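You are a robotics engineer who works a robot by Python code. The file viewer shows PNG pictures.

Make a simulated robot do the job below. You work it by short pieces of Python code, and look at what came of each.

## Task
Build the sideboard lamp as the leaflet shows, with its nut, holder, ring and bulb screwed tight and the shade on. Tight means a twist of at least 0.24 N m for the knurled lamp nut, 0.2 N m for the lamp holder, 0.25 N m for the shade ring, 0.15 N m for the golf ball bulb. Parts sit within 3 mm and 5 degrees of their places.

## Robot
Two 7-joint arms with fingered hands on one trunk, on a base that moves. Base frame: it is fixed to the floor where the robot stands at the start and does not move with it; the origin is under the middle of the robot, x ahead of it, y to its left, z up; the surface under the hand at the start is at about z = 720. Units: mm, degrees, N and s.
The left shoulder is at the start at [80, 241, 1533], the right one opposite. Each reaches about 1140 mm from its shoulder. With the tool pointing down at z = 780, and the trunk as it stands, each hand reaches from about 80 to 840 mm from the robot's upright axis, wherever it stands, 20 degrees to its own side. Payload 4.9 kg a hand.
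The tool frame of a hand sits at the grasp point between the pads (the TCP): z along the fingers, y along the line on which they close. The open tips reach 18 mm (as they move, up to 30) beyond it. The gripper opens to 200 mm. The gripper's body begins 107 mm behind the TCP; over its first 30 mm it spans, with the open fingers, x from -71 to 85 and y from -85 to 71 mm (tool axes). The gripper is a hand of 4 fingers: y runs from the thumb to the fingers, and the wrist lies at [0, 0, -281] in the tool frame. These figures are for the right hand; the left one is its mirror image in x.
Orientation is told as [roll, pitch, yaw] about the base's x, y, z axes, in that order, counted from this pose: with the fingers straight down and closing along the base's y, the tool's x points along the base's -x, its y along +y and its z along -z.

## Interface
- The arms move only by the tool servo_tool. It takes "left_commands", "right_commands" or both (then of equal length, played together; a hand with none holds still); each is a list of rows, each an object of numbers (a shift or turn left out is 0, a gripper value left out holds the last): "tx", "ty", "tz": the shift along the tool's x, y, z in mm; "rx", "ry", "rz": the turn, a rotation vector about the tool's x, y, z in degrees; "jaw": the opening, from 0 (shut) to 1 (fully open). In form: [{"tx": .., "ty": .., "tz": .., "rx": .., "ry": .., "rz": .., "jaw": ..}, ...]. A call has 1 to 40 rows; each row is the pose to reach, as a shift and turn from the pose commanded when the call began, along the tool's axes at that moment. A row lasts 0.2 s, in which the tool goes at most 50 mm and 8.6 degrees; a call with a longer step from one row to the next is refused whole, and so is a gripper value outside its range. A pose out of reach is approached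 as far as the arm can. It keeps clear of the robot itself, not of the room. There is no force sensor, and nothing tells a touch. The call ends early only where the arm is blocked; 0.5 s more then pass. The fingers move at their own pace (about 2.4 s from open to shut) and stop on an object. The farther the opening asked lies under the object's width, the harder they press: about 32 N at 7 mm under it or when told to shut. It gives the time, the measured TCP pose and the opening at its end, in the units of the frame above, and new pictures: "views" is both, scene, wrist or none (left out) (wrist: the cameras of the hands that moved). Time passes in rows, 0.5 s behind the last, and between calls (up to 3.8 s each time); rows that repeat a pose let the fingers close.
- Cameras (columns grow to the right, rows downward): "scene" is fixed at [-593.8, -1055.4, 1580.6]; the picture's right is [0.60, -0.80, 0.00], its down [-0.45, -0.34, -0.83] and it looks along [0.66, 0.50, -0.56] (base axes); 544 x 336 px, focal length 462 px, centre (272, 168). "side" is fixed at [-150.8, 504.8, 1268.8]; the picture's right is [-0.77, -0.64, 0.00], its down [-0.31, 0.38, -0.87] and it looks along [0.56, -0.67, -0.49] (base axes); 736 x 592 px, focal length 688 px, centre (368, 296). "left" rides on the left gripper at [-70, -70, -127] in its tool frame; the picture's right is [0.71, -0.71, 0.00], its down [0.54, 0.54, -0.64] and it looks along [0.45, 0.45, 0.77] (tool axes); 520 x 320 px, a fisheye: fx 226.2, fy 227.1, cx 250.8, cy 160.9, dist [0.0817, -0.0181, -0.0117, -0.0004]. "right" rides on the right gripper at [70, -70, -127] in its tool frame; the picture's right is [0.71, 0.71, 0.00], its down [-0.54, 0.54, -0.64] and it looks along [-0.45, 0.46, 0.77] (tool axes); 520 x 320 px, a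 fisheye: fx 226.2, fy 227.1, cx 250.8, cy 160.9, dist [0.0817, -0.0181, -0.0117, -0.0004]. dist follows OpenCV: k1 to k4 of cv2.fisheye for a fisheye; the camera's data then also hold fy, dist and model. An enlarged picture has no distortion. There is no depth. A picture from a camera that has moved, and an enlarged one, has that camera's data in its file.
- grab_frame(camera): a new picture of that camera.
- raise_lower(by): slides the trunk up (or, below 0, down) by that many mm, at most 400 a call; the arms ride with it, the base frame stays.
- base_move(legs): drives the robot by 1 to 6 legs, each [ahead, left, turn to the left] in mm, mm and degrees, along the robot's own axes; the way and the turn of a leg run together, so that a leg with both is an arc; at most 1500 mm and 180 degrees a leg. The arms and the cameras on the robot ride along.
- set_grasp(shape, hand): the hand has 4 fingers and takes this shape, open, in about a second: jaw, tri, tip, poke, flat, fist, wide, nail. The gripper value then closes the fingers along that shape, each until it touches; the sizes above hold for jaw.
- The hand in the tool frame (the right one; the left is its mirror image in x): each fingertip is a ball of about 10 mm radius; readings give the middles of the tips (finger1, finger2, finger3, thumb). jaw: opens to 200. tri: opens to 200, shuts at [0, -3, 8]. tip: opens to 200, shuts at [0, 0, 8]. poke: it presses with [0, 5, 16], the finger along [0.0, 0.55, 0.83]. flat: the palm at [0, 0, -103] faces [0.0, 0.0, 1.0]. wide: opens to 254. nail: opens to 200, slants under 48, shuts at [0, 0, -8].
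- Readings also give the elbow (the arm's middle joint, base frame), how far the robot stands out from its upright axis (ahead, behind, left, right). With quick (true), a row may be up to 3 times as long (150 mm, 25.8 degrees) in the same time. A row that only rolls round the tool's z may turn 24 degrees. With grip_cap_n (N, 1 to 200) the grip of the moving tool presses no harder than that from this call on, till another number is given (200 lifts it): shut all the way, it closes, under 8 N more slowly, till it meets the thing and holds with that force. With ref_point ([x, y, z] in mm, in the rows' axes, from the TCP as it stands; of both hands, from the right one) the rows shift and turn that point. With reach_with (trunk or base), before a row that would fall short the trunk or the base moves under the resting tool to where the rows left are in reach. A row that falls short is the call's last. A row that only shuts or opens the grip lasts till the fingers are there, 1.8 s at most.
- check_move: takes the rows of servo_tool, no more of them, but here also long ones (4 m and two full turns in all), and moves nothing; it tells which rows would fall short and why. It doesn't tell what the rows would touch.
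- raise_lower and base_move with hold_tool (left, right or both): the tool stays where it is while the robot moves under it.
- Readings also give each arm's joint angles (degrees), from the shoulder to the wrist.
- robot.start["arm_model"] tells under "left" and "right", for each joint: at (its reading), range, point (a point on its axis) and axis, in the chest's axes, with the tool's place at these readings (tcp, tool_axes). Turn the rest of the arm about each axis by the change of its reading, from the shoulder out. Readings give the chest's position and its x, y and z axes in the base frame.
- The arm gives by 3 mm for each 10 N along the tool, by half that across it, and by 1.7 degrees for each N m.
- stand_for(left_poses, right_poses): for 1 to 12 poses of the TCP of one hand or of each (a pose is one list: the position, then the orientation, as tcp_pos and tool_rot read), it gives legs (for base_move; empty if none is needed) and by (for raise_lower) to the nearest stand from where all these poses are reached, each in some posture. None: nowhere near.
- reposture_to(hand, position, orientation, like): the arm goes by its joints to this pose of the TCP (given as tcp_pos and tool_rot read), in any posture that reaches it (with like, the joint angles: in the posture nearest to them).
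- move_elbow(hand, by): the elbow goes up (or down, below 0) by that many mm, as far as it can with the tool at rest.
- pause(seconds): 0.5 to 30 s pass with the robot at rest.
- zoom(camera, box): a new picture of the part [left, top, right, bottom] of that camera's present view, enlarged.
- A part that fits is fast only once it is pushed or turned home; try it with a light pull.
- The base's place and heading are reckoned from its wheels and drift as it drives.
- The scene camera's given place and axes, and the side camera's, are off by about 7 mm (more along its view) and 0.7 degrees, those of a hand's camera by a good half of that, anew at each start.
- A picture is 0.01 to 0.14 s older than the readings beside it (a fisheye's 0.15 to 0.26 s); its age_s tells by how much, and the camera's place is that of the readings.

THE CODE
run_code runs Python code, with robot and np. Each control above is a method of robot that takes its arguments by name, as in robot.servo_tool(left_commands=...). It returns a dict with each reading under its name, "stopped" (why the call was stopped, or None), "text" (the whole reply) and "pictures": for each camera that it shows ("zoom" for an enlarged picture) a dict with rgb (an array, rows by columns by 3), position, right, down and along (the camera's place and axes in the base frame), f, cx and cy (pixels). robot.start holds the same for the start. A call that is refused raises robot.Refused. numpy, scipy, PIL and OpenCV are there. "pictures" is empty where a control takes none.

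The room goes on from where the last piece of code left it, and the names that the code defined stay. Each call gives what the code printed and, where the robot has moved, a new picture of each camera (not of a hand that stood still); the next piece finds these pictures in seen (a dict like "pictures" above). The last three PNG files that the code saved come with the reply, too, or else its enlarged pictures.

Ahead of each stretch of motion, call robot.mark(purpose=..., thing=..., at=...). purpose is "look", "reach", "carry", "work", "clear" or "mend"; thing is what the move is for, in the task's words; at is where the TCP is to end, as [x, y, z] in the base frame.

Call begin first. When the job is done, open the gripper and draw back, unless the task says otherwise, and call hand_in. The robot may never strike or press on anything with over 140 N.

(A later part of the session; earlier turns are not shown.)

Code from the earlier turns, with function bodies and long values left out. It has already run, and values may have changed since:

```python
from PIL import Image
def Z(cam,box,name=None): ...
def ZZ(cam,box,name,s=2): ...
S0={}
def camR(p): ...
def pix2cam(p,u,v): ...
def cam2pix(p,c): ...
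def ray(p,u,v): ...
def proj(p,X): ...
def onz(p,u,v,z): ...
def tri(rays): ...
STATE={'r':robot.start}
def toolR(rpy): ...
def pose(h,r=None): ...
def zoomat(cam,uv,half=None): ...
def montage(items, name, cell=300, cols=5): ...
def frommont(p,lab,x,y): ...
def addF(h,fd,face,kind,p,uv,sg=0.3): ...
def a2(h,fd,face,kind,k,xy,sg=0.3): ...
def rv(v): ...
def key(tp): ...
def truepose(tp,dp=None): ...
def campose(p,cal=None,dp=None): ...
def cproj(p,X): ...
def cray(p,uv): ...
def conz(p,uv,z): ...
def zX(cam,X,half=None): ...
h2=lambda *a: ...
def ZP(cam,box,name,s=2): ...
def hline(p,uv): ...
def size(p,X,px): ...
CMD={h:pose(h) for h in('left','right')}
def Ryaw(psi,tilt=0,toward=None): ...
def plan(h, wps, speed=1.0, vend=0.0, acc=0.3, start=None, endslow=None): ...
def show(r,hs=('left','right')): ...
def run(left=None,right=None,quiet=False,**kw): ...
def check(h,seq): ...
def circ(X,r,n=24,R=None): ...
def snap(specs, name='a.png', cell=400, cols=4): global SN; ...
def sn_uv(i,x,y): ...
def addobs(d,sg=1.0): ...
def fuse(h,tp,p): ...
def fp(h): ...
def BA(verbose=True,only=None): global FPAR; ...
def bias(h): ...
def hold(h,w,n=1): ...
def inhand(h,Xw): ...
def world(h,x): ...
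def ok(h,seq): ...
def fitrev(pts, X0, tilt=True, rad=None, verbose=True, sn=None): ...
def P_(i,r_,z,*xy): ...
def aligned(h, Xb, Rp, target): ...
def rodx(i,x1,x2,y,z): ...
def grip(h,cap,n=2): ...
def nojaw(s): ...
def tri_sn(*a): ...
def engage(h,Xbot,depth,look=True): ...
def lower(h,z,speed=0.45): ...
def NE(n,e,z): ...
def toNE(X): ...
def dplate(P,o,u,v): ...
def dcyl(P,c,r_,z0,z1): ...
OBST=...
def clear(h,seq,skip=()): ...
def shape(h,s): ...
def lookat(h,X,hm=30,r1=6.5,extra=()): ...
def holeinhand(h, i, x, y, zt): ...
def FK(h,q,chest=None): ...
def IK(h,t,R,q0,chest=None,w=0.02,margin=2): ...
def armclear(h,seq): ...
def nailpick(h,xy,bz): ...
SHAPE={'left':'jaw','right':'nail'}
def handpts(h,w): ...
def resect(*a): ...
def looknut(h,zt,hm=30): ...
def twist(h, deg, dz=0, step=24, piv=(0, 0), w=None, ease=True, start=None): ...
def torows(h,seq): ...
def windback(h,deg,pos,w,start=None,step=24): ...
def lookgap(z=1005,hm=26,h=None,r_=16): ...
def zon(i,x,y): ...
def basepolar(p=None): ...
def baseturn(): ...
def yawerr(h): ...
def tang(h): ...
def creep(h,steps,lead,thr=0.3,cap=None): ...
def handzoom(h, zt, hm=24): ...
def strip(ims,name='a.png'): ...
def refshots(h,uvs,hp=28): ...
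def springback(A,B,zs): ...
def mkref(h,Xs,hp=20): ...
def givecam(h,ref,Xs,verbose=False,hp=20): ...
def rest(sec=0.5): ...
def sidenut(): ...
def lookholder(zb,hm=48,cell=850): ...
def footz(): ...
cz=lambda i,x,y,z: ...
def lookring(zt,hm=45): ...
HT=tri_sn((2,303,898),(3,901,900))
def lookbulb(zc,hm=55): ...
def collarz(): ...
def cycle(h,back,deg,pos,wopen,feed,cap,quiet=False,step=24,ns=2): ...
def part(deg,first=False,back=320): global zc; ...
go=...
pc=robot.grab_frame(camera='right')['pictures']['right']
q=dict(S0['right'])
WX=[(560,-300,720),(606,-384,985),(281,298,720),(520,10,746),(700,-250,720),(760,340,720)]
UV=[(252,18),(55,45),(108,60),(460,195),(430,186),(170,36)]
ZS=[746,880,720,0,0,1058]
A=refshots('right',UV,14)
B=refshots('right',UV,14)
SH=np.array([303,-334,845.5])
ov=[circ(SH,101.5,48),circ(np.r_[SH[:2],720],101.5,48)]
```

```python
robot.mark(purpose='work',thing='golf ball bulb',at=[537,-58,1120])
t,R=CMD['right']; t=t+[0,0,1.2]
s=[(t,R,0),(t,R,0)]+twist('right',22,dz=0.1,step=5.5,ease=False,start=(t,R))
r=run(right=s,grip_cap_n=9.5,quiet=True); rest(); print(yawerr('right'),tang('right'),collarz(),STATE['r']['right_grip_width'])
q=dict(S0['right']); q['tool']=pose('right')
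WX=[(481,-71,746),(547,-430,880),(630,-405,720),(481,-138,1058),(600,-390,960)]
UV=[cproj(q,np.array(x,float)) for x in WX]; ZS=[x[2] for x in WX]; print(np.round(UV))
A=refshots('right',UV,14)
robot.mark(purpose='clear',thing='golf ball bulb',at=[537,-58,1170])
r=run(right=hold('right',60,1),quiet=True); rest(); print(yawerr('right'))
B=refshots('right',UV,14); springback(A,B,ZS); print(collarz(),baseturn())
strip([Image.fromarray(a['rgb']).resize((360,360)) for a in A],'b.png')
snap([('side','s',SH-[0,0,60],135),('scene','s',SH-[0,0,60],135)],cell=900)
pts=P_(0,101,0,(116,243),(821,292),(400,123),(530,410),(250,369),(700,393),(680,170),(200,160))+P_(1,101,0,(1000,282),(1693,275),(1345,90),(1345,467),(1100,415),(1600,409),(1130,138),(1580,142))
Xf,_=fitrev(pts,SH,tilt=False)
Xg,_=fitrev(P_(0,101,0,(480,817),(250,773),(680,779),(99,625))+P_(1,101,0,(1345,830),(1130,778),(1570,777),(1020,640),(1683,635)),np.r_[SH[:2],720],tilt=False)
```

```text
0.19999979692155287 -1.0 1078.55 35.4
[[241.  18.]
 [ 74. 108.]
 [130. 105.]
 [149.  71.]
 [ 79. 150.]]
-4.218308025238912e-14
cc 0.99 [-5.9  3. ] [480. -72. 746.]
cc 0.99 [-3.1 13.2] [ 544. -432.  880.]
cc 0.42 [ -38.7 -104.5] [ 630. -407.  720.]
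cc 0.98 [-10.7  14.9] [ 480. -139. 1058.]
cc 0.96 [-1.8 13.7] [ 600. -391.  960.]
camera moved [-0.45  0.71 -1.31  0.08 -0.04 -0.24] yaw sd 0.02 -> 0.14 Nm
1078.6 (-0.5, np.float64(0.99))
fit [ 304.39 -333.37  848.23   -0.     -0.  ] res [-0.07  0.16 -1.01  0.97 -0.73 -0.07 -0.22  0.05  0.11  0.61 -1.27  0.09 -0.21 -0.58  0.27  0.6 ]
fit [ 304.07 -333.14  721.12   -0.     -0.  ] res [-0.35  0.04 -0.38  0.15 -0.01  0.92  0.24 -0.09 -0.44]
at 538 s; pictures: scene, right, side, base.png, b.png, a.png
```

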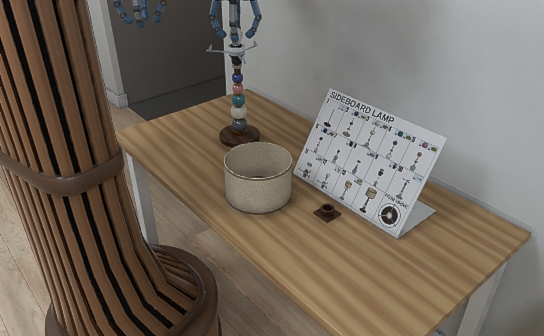

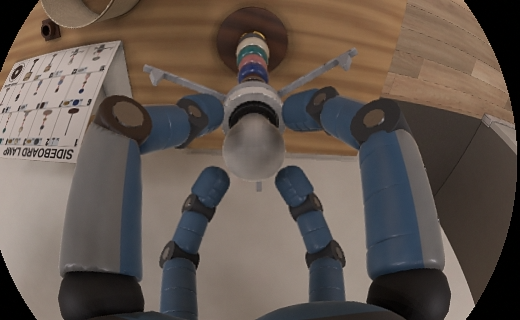

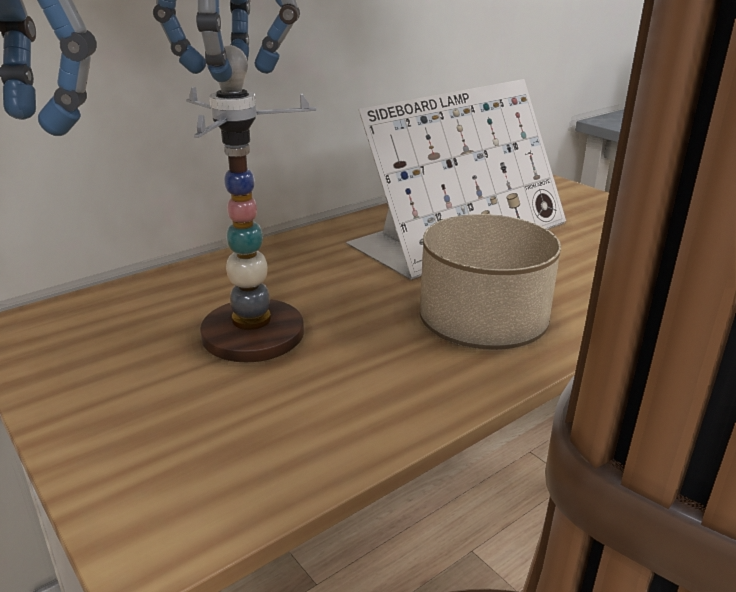

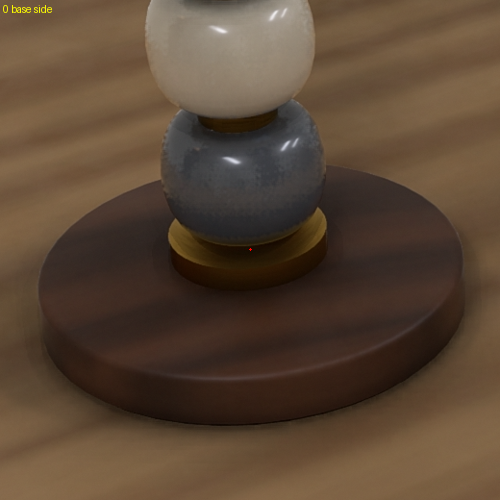

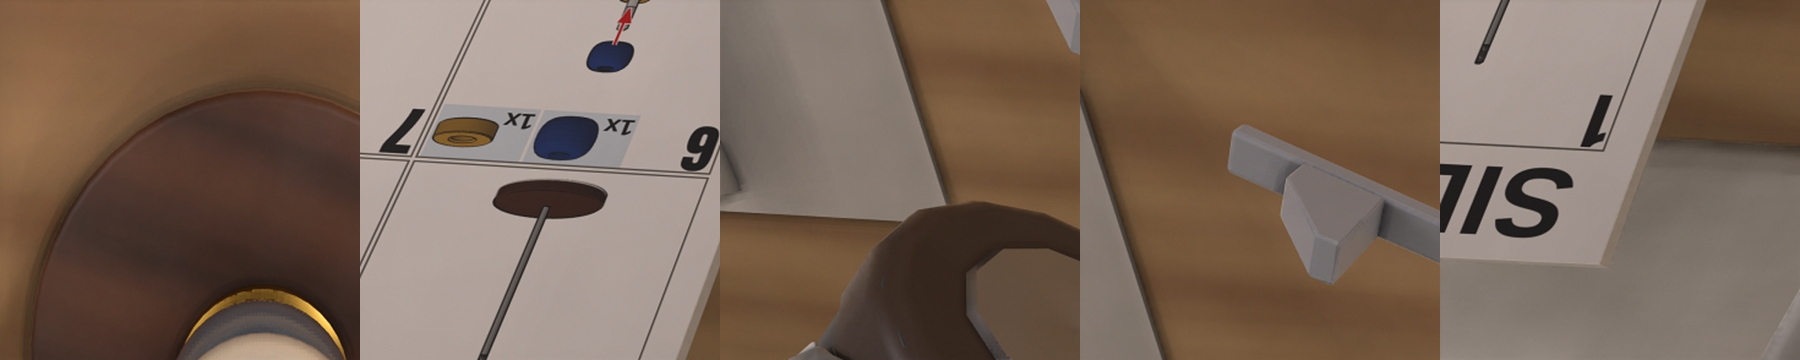

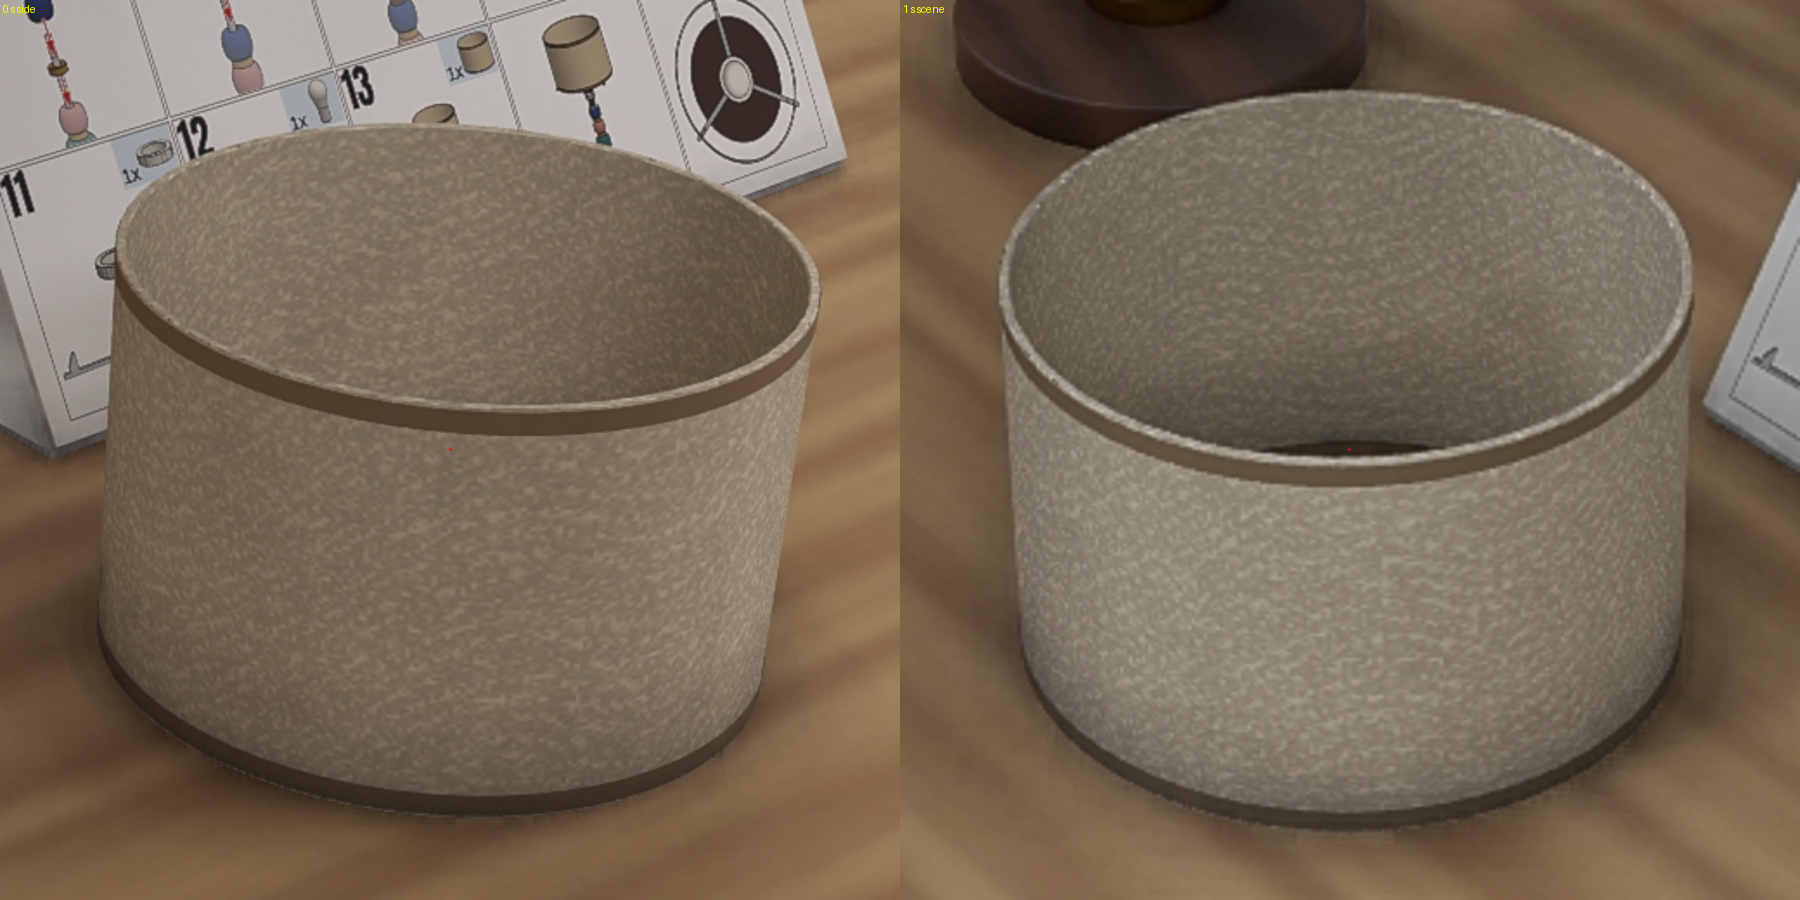

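```python
SH=np.array([304.2,-333.3,848.0])
robot.mark(purpose='reach',thing='shade',at=[304.2,-333.3,848])
r=shape('right','wide'); SHAPE['right']='wide'
t=CMD['right'][0]
s=nojaw(plan('right',[(t+[0,0,70],None,None,30),([330,-305,1120],Ryaw(-45),None,110),([303.8,-335,950],Ryaw(-45),None,20),([303.8,-335,866],Ryaw(-45),None)],speed=0.85))
print(len(s),[np.round(x[0]).tolist() for x in s[:8]])
if ok('right',s):
    r=run(right=s); print(bias('right'))
    snap([('side','s',SH+[0,0,30],170),('scene','s',SH+[0,0,30],170)],cell=900)
```

```text
right tcp [ 536.1  -59.  1121.8] err [-0.9   0.5   4.55] rot [0.0, -0.2, -54.0] rerr [-0.16 -0.12 -0.  ] w 220.5 
   tips [[135.8, -0.4, -8.0], [0.1, 137.6, -8.6], [-137.3, -0.4, -7.6], [0.2, -132.6, -5.8]] 
   q [34.8, 79.4, -108.1, 117.2, 71.6, -79.3, 49.8] elbow [462.3, -456.0, 1492.6]
t 538.9 chest [7.5, 1.9, 1587.7] stopped None
19 [[537.0, -60.0, 1125.0], [537.0, -60.0, 1148.0], [530.0, -68.0, 1180.0], [504.0, -98.0, 1177.0], [479.0, -129.0, 1168.0], [453.0, -159.0, 1160.0], [428.0, -189.0, 1152.0], [402.0, -220.0, 1143.0]]
right tcp [ 305.6 -331.5  867.8] err [1.8 3.5 1.8] rot [0.0, 0.0, -45.0] rerr [0. 0. 0.] w 253.8 
   tips [[138.4, -0.7, -9.6], [-0.2, 138.2, -9.0], [-138.2, -0.3, -8.6], [0.4, -136.6, -12.1]] 
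   q [94.9, 61.3, -146.8, 120.5, 31.3, -67.1, 9.5] elbow [70.7, -615.4, 1344.0]
t 543.9 chest [4.0, -0.1, 1586.6] stopped None
(array([1.29, 3.77, 1.71]), array([ 0.02,  0.05, -0.06]))
at 544 s; pictures: scene, right, side, a.png
```

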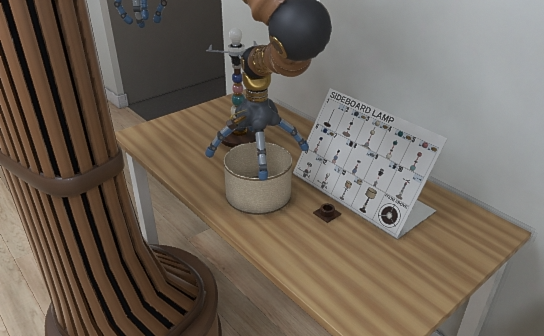

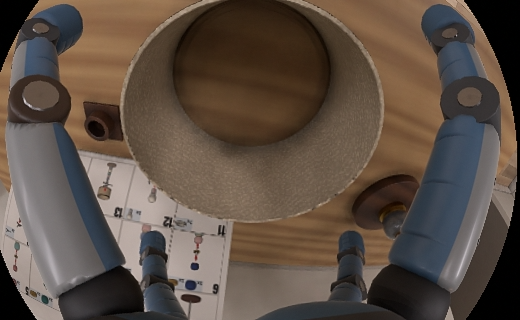

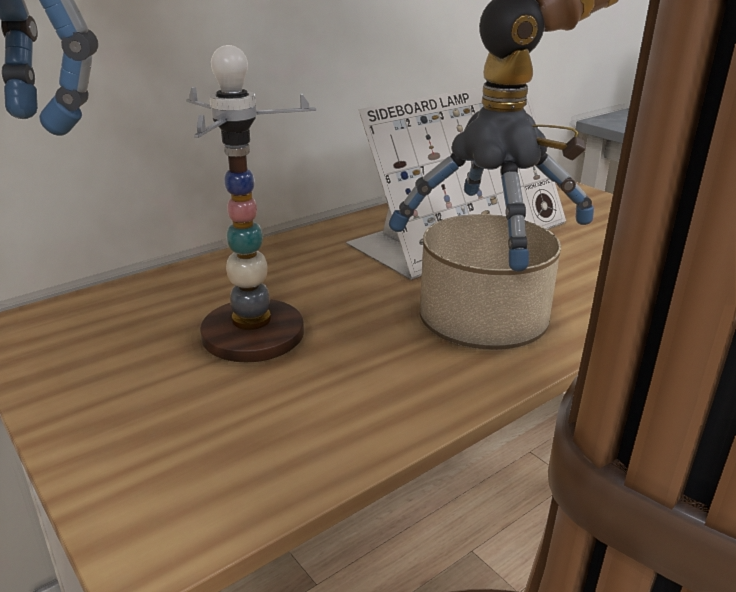

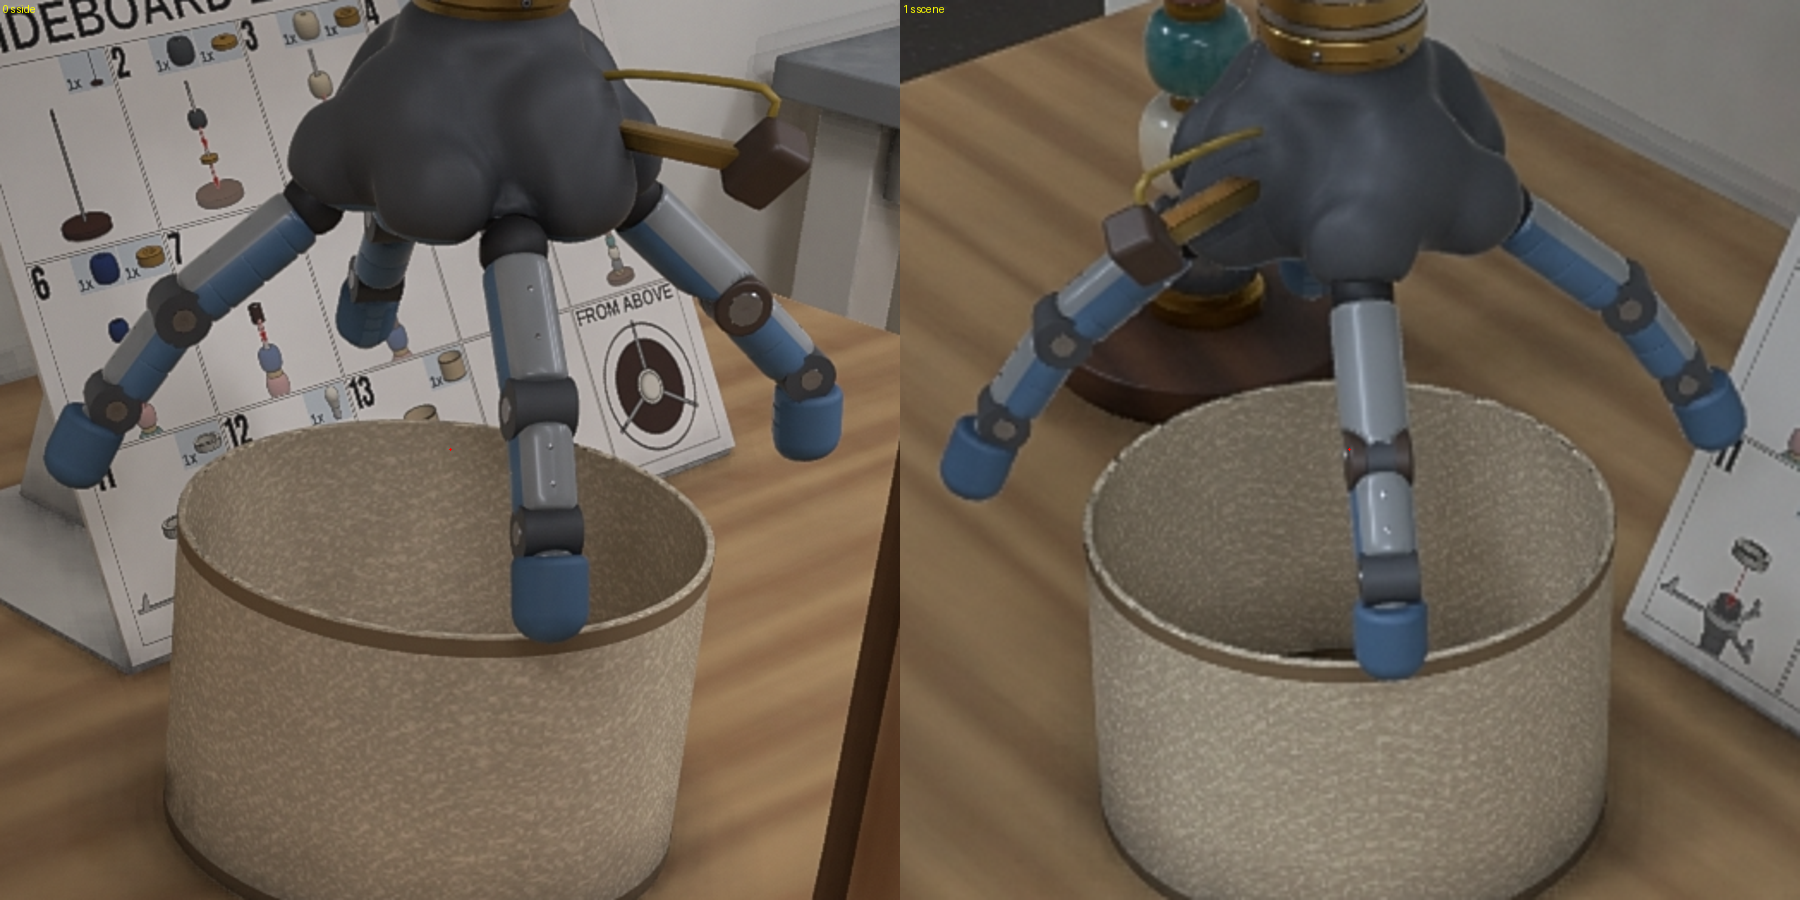

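```python
R=CMD['right'][1]; t0=CMD['right'][0]; t1=np.array([303.1,-336.6,842.0])
s=[(t0+(t1-t0)*u,R,1-(1-218/254)*u) for u in (0.15,0.45,0.75,0.93,1)]
r=run(right=s+[s[-1]]); print(bias('right'))
F=[np.array([304.2,-333.3,845])+112*np.array([np.cos(a),np.sin(a),0]) for a in np.radians([45,135,225,315])]
snap([('side','s',F[0],45),('side','s',F[2],45),('scene','s',F[1],45),('scene','s',F[3],45)],cell=450)
```

```text
right tcp [ 304.3 -335.7  844.4] err [1.2 0.9 2.4] rot [0.1, 0.0, -45.0] rerr [ 0.07 -0.07  0.  ] w 220.6 
   tips [[117.2, -0.2, 5.0], [-0.5, 117.2, 3.4], [-117.6, 0.2, 3.1], [0.3, -119.8, 1.6]] 
   q [100.3, 56.9, -146.8, 116.9, 29.6, -67.6, 3.0] elbow [39.2, -592.3, 1314.8]
t 545.6 chest [3.9, -0.0, 1587.0] stopped None
(array([1.28, 1.06, 2.01]), array([ 0.05, -0.07, -0.11]))
at 546 s; pictures: scene, right, side, a.png
```

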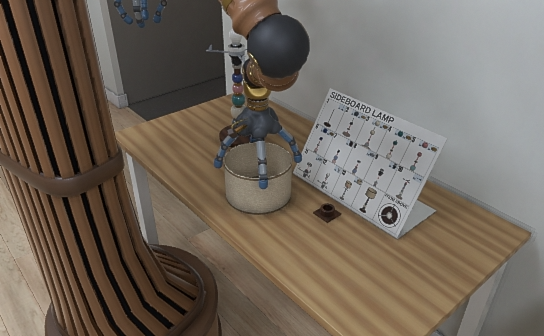

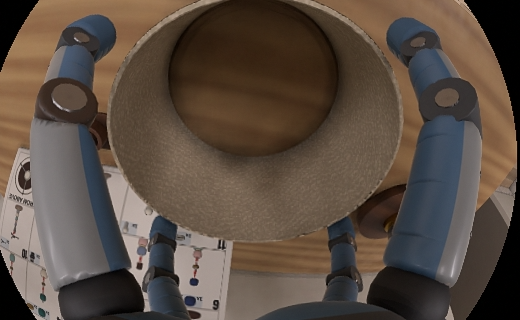

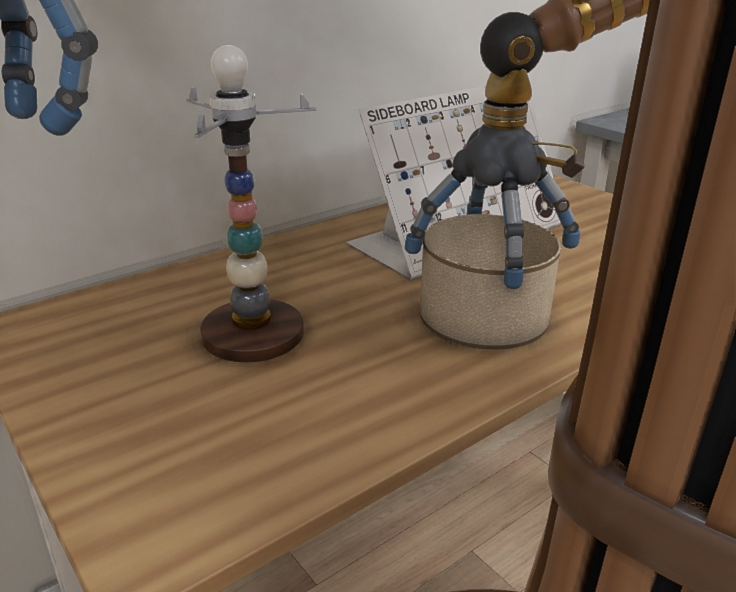

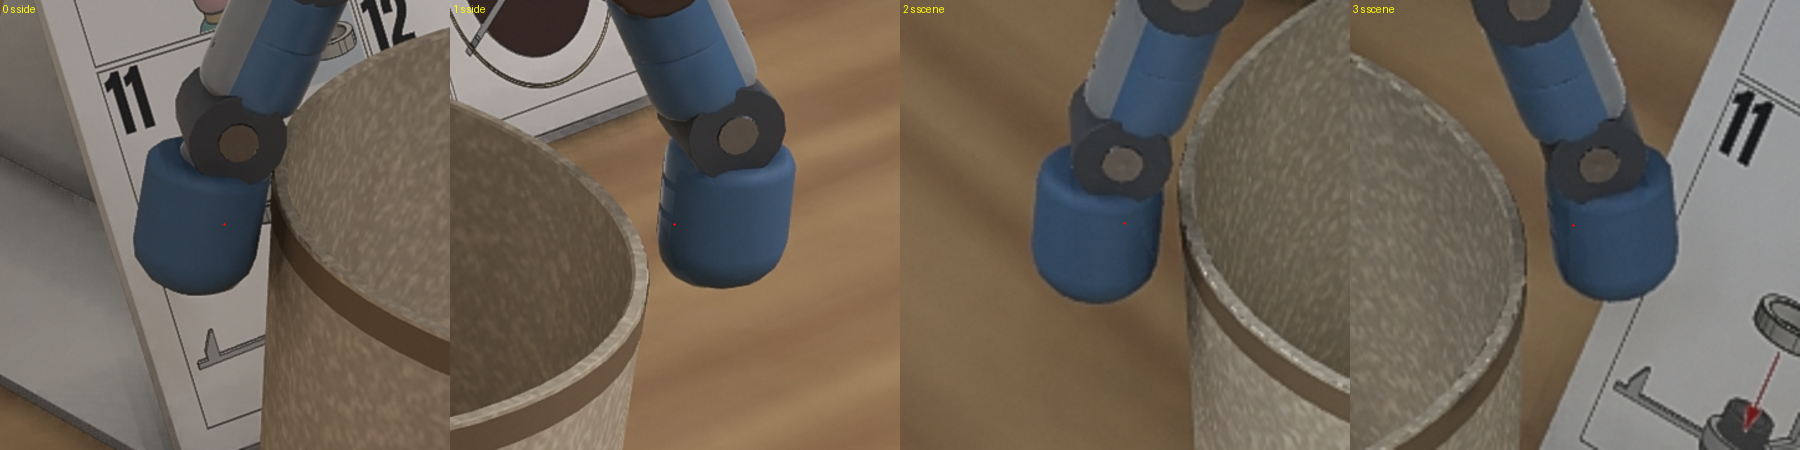

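```python
t,R=CMD['right']; t=t+[0,1.3,-2.5]
r=run(right=[(t,R,None)]+[(t,R,0)]*3,grip_cap_n=8,quiet=True); print('shut',r['right_grip_width'],r['right_tcp_pos'],r['right_fingertips'])
robot.mark(purpose='carry',thing='shade',at=[537,-58,1176])
r=run(right=[(t+[0,0,dz],R,None) for dz in (4,11,19,26)]); print(bias('right'))
ov=[circ(SH+[0,0,26],100.5,48),circ(np.r_[SH[:2],746],100.5,48)]
snap([('side','s',SH-[0,0,35],140,ov),('scene','s',SH-[0,0,35],140,ov)],cell=900)
```

```text
shut 196.1 [304.3, -333.4, 842.8] [[109.4, -0.1, 7.6], [-0.6, 109.9, 7.5], [-108.1, 0.6, 8.1], [-0.2, -105.8, 8.1]]
right tcp [ 302.2 -334.9  869.9] err [-0.9  0.4  4.4] rot [0.0, 0.1, -45.2] rerr [ 0.07  0.07 -0.2 ] w 196.1 
   tips [[109.4, -0.1, 7.6], [-0.6, 109.9, 7.5], [-108.1, 0.6, 8.1], [0.0, -106.1, 7.7]] 
   q [95.9, 61.3, -146.8, 120.7, 31.2, -67.3, 8.7] elbow [62.4, -617.9, 1341.8]
t 548.6 chest [3.8, 0.1, 1586.4] stopped None
(array([-0.51,  0.38,  3.66]), array([ 0.06,  0.05, -0.16]))
at 549 s; pictures: scene, right, side, a.png
```

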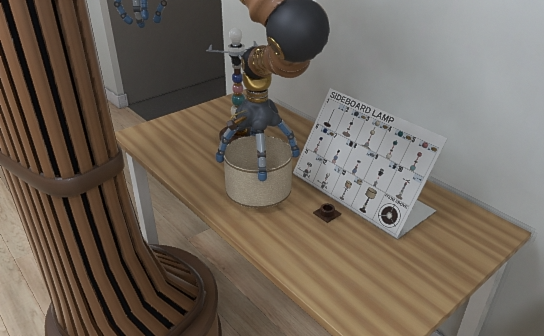

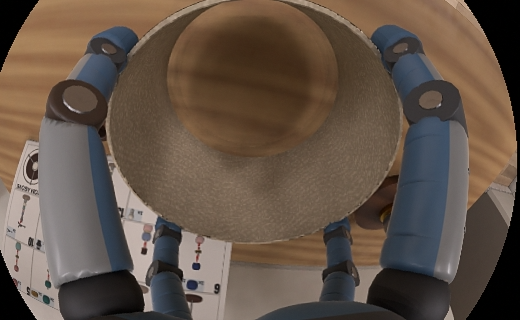

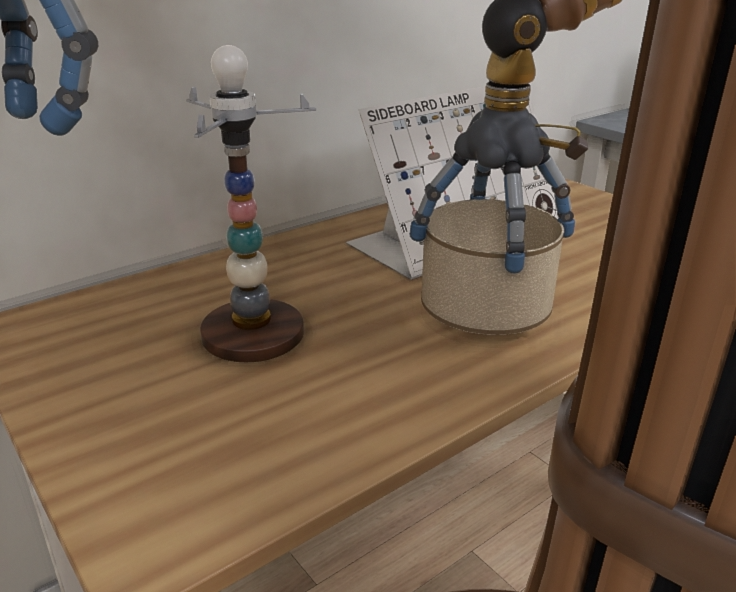

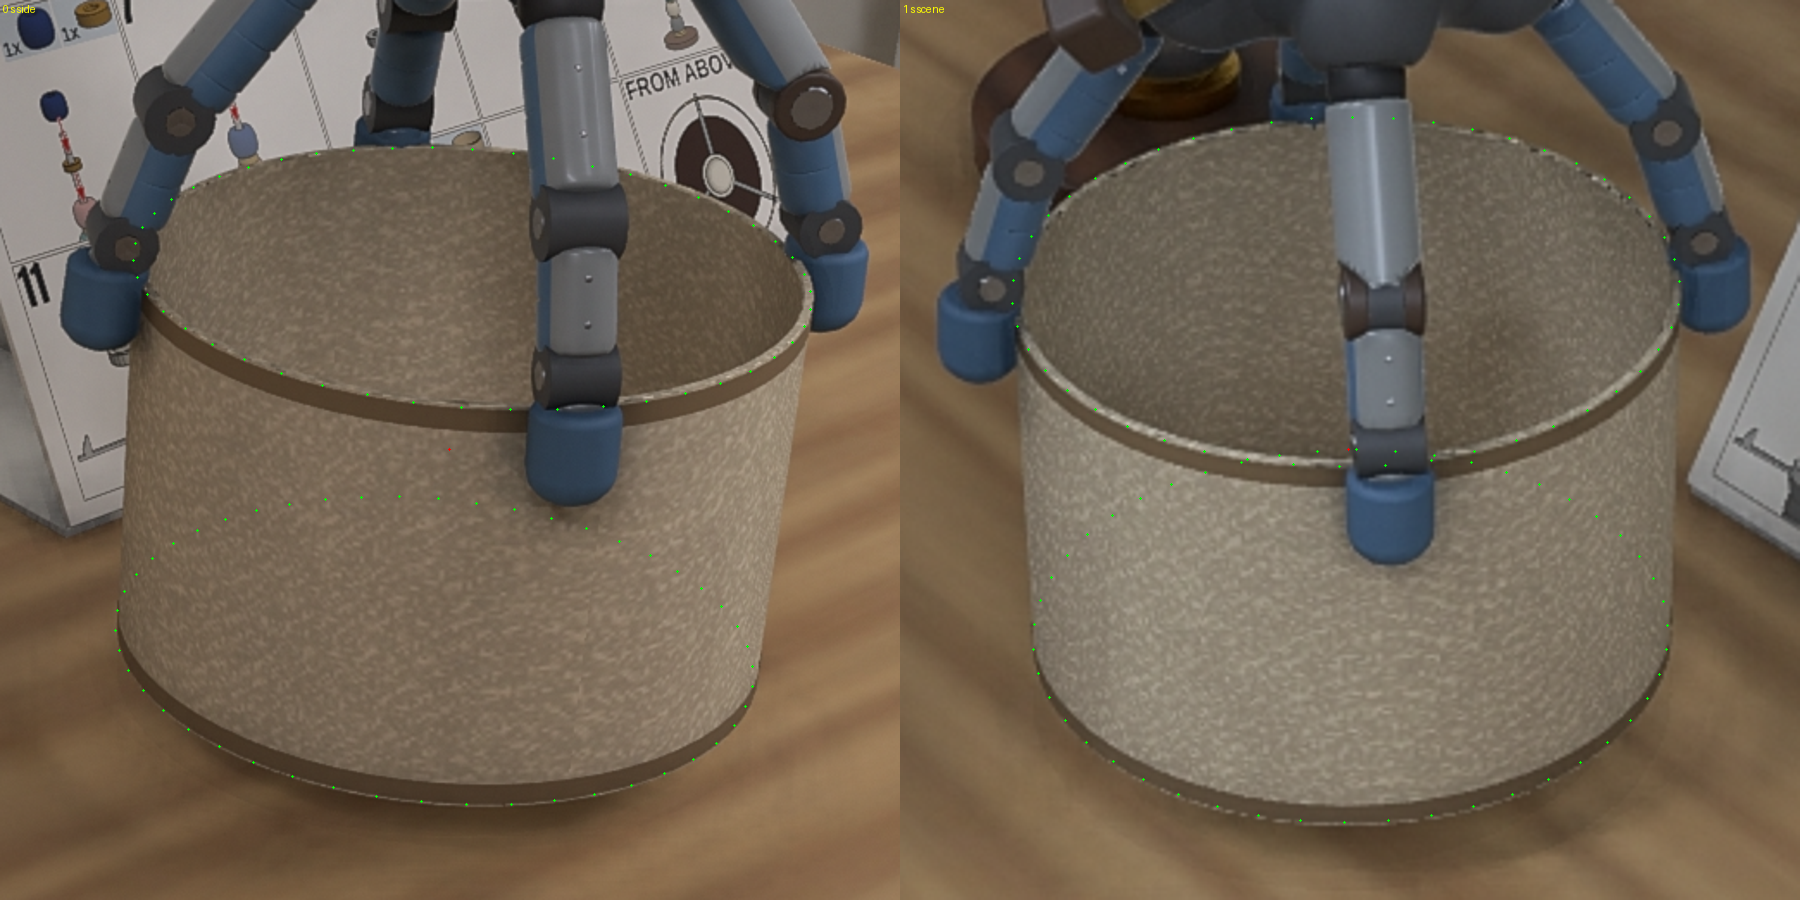

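```python
s=nojaw(plan('right',[([305,-333,1290],None,None,110),([536.8,-59.6,1290],None,None,22),([536.8,-59.6,1197],None,None)],speed=0.7,acc=0.14))
# clearance of the shade's wall to the lamp along the way
worst=[]
for p,_,_ in s:
    d=np.linalg.norm(p[:2]-HT[:2]); zb=p[2]-119.5
    worst.append((round(d),round(zb)))
print(len(s),worst)
good=all(zb>1145 or d>225 or d<45 and zb>1075 for d,zb in worst) and all(d<6 for d,zb in worst if zb<1110 and d<225); print(good)
def lookshade(zb,cell=900):
    X=np.r_[HT[:2],zb]; ov=[circ(X,100.5,48)]
    snap([('side','s',X+[0,0,15],135,ov),('scene','s',X+[0,0,15],135,ov)],cell=cell)
if good and ok('right',s):
    r=run(right=s); rest(); print(bias('right')); lookshade(1077.5)
```

```text
31 [(363, 751), (362, 763), (362, 781), (362, 806), (362, 837), (362, 871), (361, 904), (361, 938), (361, 971), (361, 1005), (361, 1038), (360, 1071), (354, 1104), (340, 1134), (315, 1156), (284, 1167), (250, 1170), (217, 1170), (184, 1170), (150, 1170), (117, 1170), (83, 1170), (50, 1170), (19, 1170), (2, 1154), (2, 1131), (2, 1112), (2, 1098), (2, 1087), (2, 1080), (2, 1078)]
True
right hand would fall short: row 9, 10, 11, 12, 13, 14, 15, 16, 17, 18, 19, 20, 21 (row 9: joint 4 at its end (1 is at the shoulder); short by 6.0 mm and 0.0 degrees; another posture of the arm reaches the last pose; with reach_with the robot looks for a place from which the rows are in reach)
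right fingertips at the last pose, as now bent (base frame): [[459.0, 19.0, 1192.0], [614.0, 20.0, 1193.0], [613.0, -135.0, 1192.0], [462.0, -133.0, 1192.0]]
at 549 s; pictures: scene, side
```

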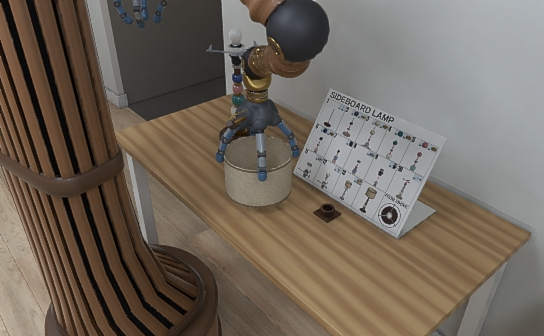

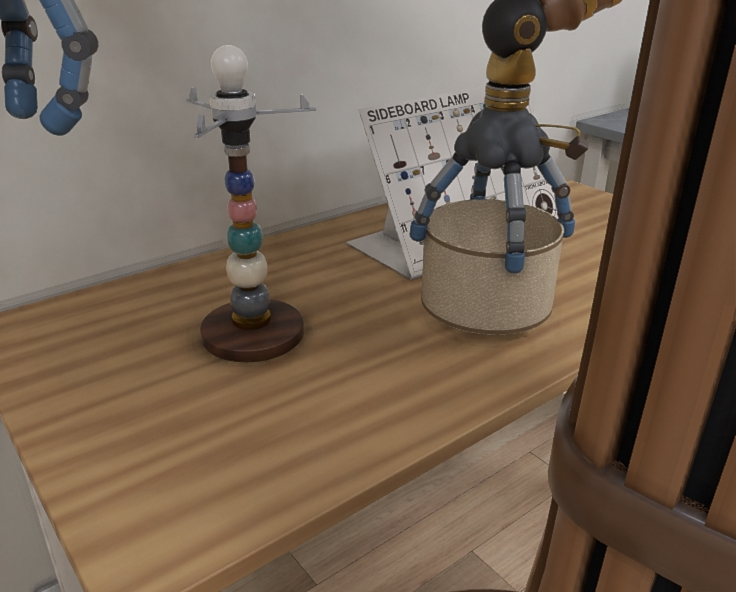

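```python
s=nojaw(plan('right',[([318,-335,930],None,None,50),([455,-335,1150],None,None,80),([475,-305,1290],None,None,70),([536.8,-59.6,1290],None,None,22),([536.8,-59.6,1197],None,None)],speed=0.7,acc=0.14))
worst=[(round(np.linalg.norm(p[:2]-HT[:2])),round(p[2]-119.5)) for p,_,_ in s]
a=np.radians(np.arange(0,360,10)); ring=np.c_[np.cos(a),np.sin(a),0*a]
dl=min(OBST['leaf'](np.vstack([p+ring*101-[0,0,119.5],p+ring*125])).min() for p,_,_ in s)
good=all(zb>1145 or d>225 or d<45 and zb>1075 for d,zb in worst) and all(d<6 for d,zb in worst if zb<1110 and d<225); print(len(s),worst,good,'leaflet',dl)
if good and dl>35 and ok('right',s):
    r=run(right=s); rest(); print(bias('right')); lookshade(1077.5)
```

```text
30 [(362, 750), (360, 760), (358, 777), (353, 800), (345, 828), (336, 857), (326, 885), (317, 913), (309, 941), (302, 970), (295, 999), (288, 1029), (281, 1061), (274, 1093), (264, 1124), (244, 1151), (215, 1167), (182, 1170), (149, 1170), (116, 1170), (82, 1170), (49, 1170), (19, 1170), (2, 1153), (2, 1131), (2, 1112), (2, 1097), (2, 1087), (2, 1080), (2, 1078)] True leaflet 61.431726025590905
right tcp [ 536.   -58.5 1198.5] err [-0.8  1.1  1.5] rot [0.0, 0.0, -45.1] rerr [ 0.   0.  -0.1] w 197.6 
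   tips [[109.4, -0.1, 7.6], [0.4, 110.8, 7.1], [-109.0, -0.2, 8.8], [-0.4, -106.4, 9.5]] 
   q [36.3, 78.7, -97.7, 120.9, 76.2, -89.3, 40.6] elbow [456.0, -468.1, 1498.5]
t 555.6 chest [5.7, 1.8, 1589.2] stopped None
(array([-1.06,  1.34,  2.05]), array([-0.02,  0.  , -0.1 ]))
at 556 s; pictures: scene, right, side, a.png
```

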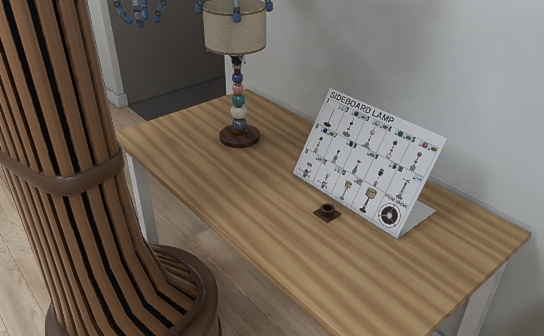

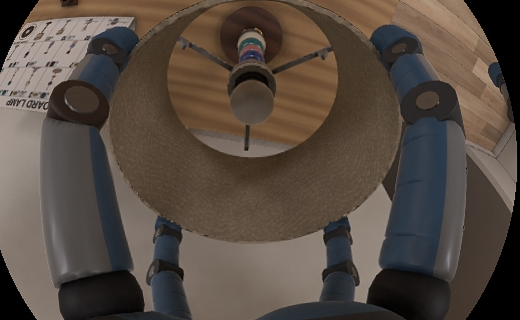

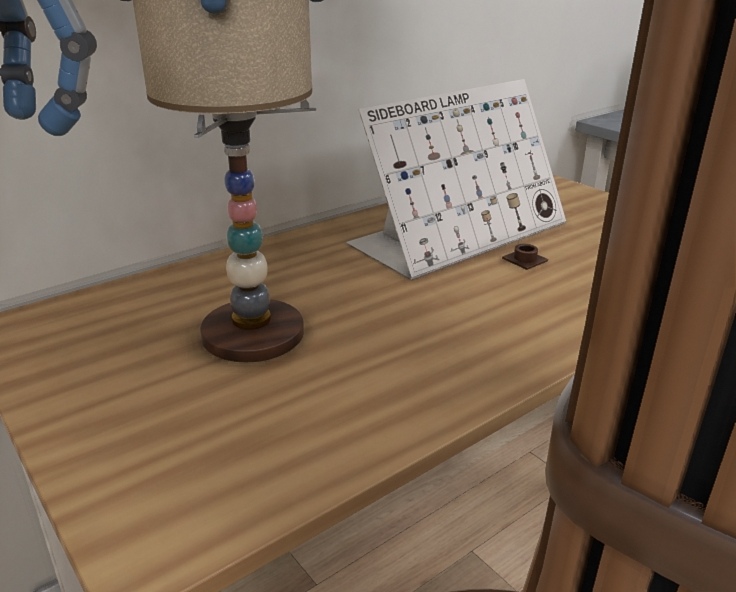

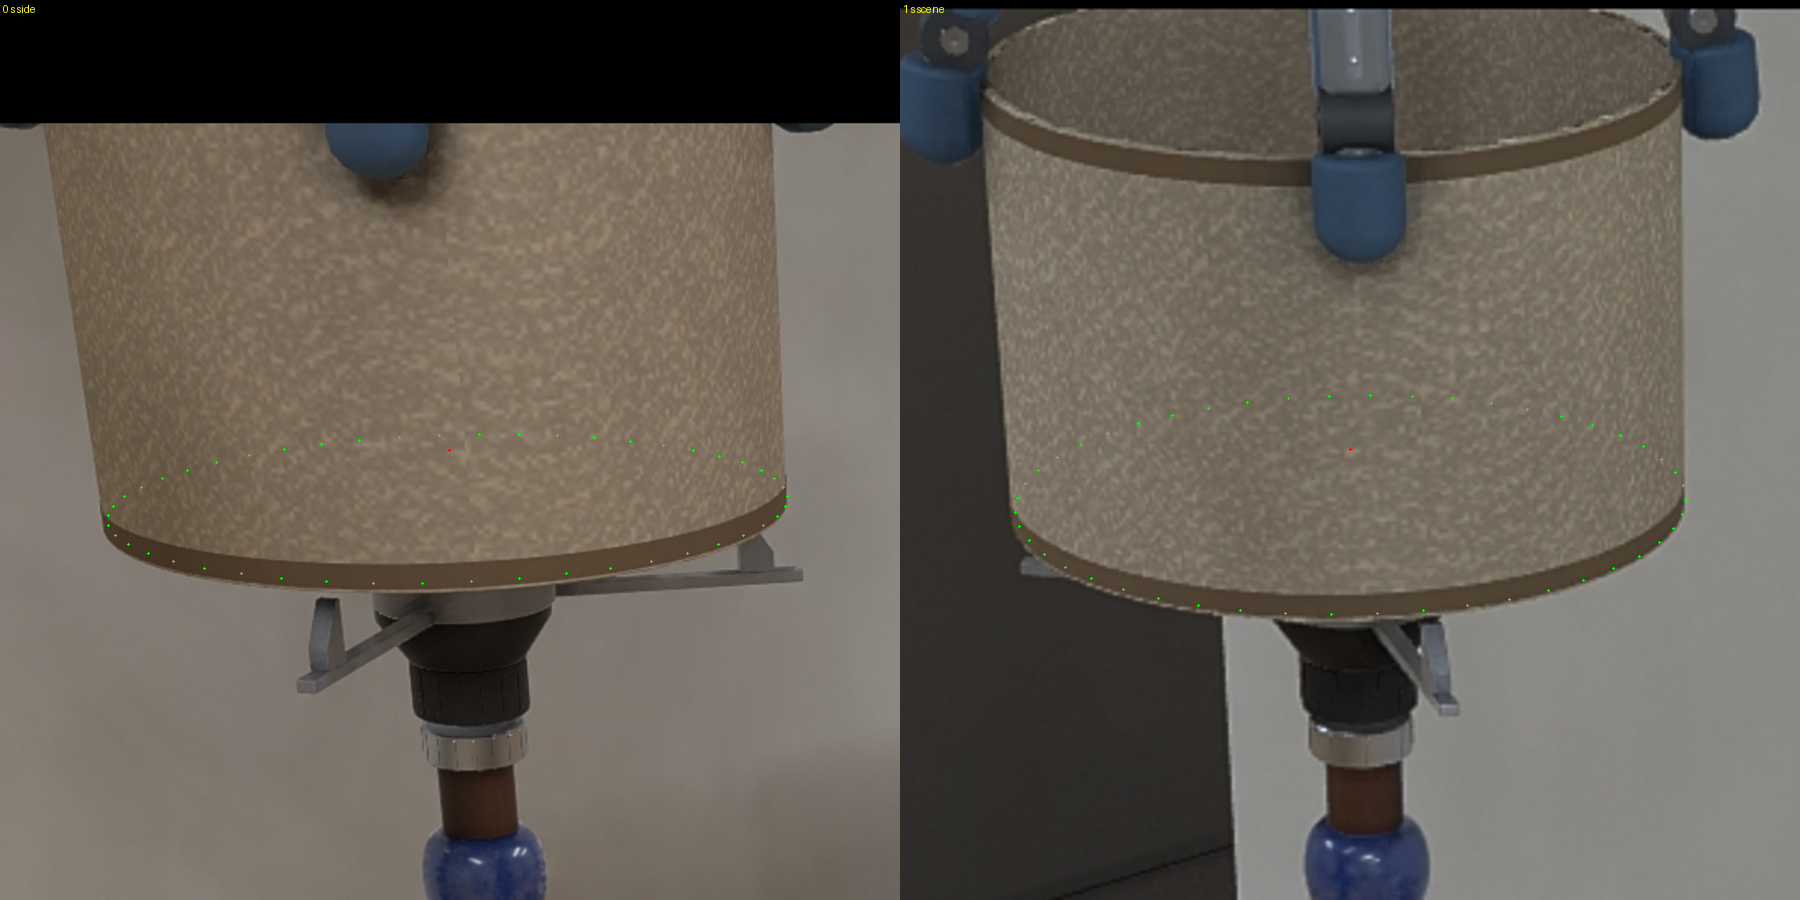

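```python
pts=P_(0,100.7,0,(103,522),(787,500),(420,591),(250,579),(620,574),(150,559),(740,543))+P_(1,100.7,0,(1012,520),(1686,505),(1330,621),(1150,600),(1540,597),(1060,568),(1650,552))+P_(1,100.7,128,(982,90),(1250,159),(1500,149),(1100,141),(1620,122))
Xf,Rf=fitrev(pts,np.r_[HT[:2],1076]); d=HT-Xf; print(d)
print(tri_sn((0,307,681),(1,1024,562)),tri_sn((0,799,571),(1,1449,705)))
```

```text
fit [ 536.54  -57.03 1076.29    0.17   -0.1 ] res [-0.59 -0.32 -0.72  0.27 -0.48  0.04 -0.16 -0.33 -0.74 -0.36  0.34 -0.09  0.48  0.08 -0.58  0.48  0.1   0.37 -0.46]
[ 0.17 -1.    1.03]
tri [ 490.37   36.16 1050.81] [0.2, 0.2]
tri [ 477.23 -144.95 1050.51] [0.2, 0.2]
[ 490.37   36.16 1050.81] [ 477.23 -144.95 1050.51]
at 556 s; pictures: none, as the robot has not moved
```

```python
t,R=CMD['right']; t=t+[0.15,-0.7,0]
r=run(right=[(t-[0,0,z],R,None) for z in (2,6,11,16,20,23,24.8)]); print(bias('right'))
def lookseat():
    E=[np.r_[HT[:2]+99*np.array([np.cos(a),np.sin(a)]),1052] for a in np.radians([116.2,235.7,356])]
    X=np.r_[HT[:2],1051.5]; ov=[circ(X,100.7,120)]
    snap([('side','e',E[0],22,ov),('side','e',E[1],22,ov),('scene','e',E[0],22,ov),('scene','e',E[1],22,ov),('side','s',X,125,ov),('scene','s',X,125,ov)],cell=600,cols=3)
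lookseat()
```

```text
right tcp [ 536.7  -58.7 1176. ] err [-0.25  1.6   3.8 ] rot [0.0, 0.0, -45.1] rerr [ 0.   0.  -0.1] w 198.6 
   tips [[109.4, -0.1, 7.6], [0.4, 110.8, 7.1], [-109.0, -0.2, 8.8], [-0.4, -106.4, 9.5]] 
   q [36.5, 77.7, -100.1, 120.0, 74.1, -87.5, 40.1] elbow [453.5, -464.7, 1489.5]
t 557.7 chest [5.6, 1.8, 1588.7] stopped None
(array([0.02, 1.33, 3.77]), array([-0.01, -0.02, -0.13]))
at 558 s; pictures: scene, right, side, a.png
```

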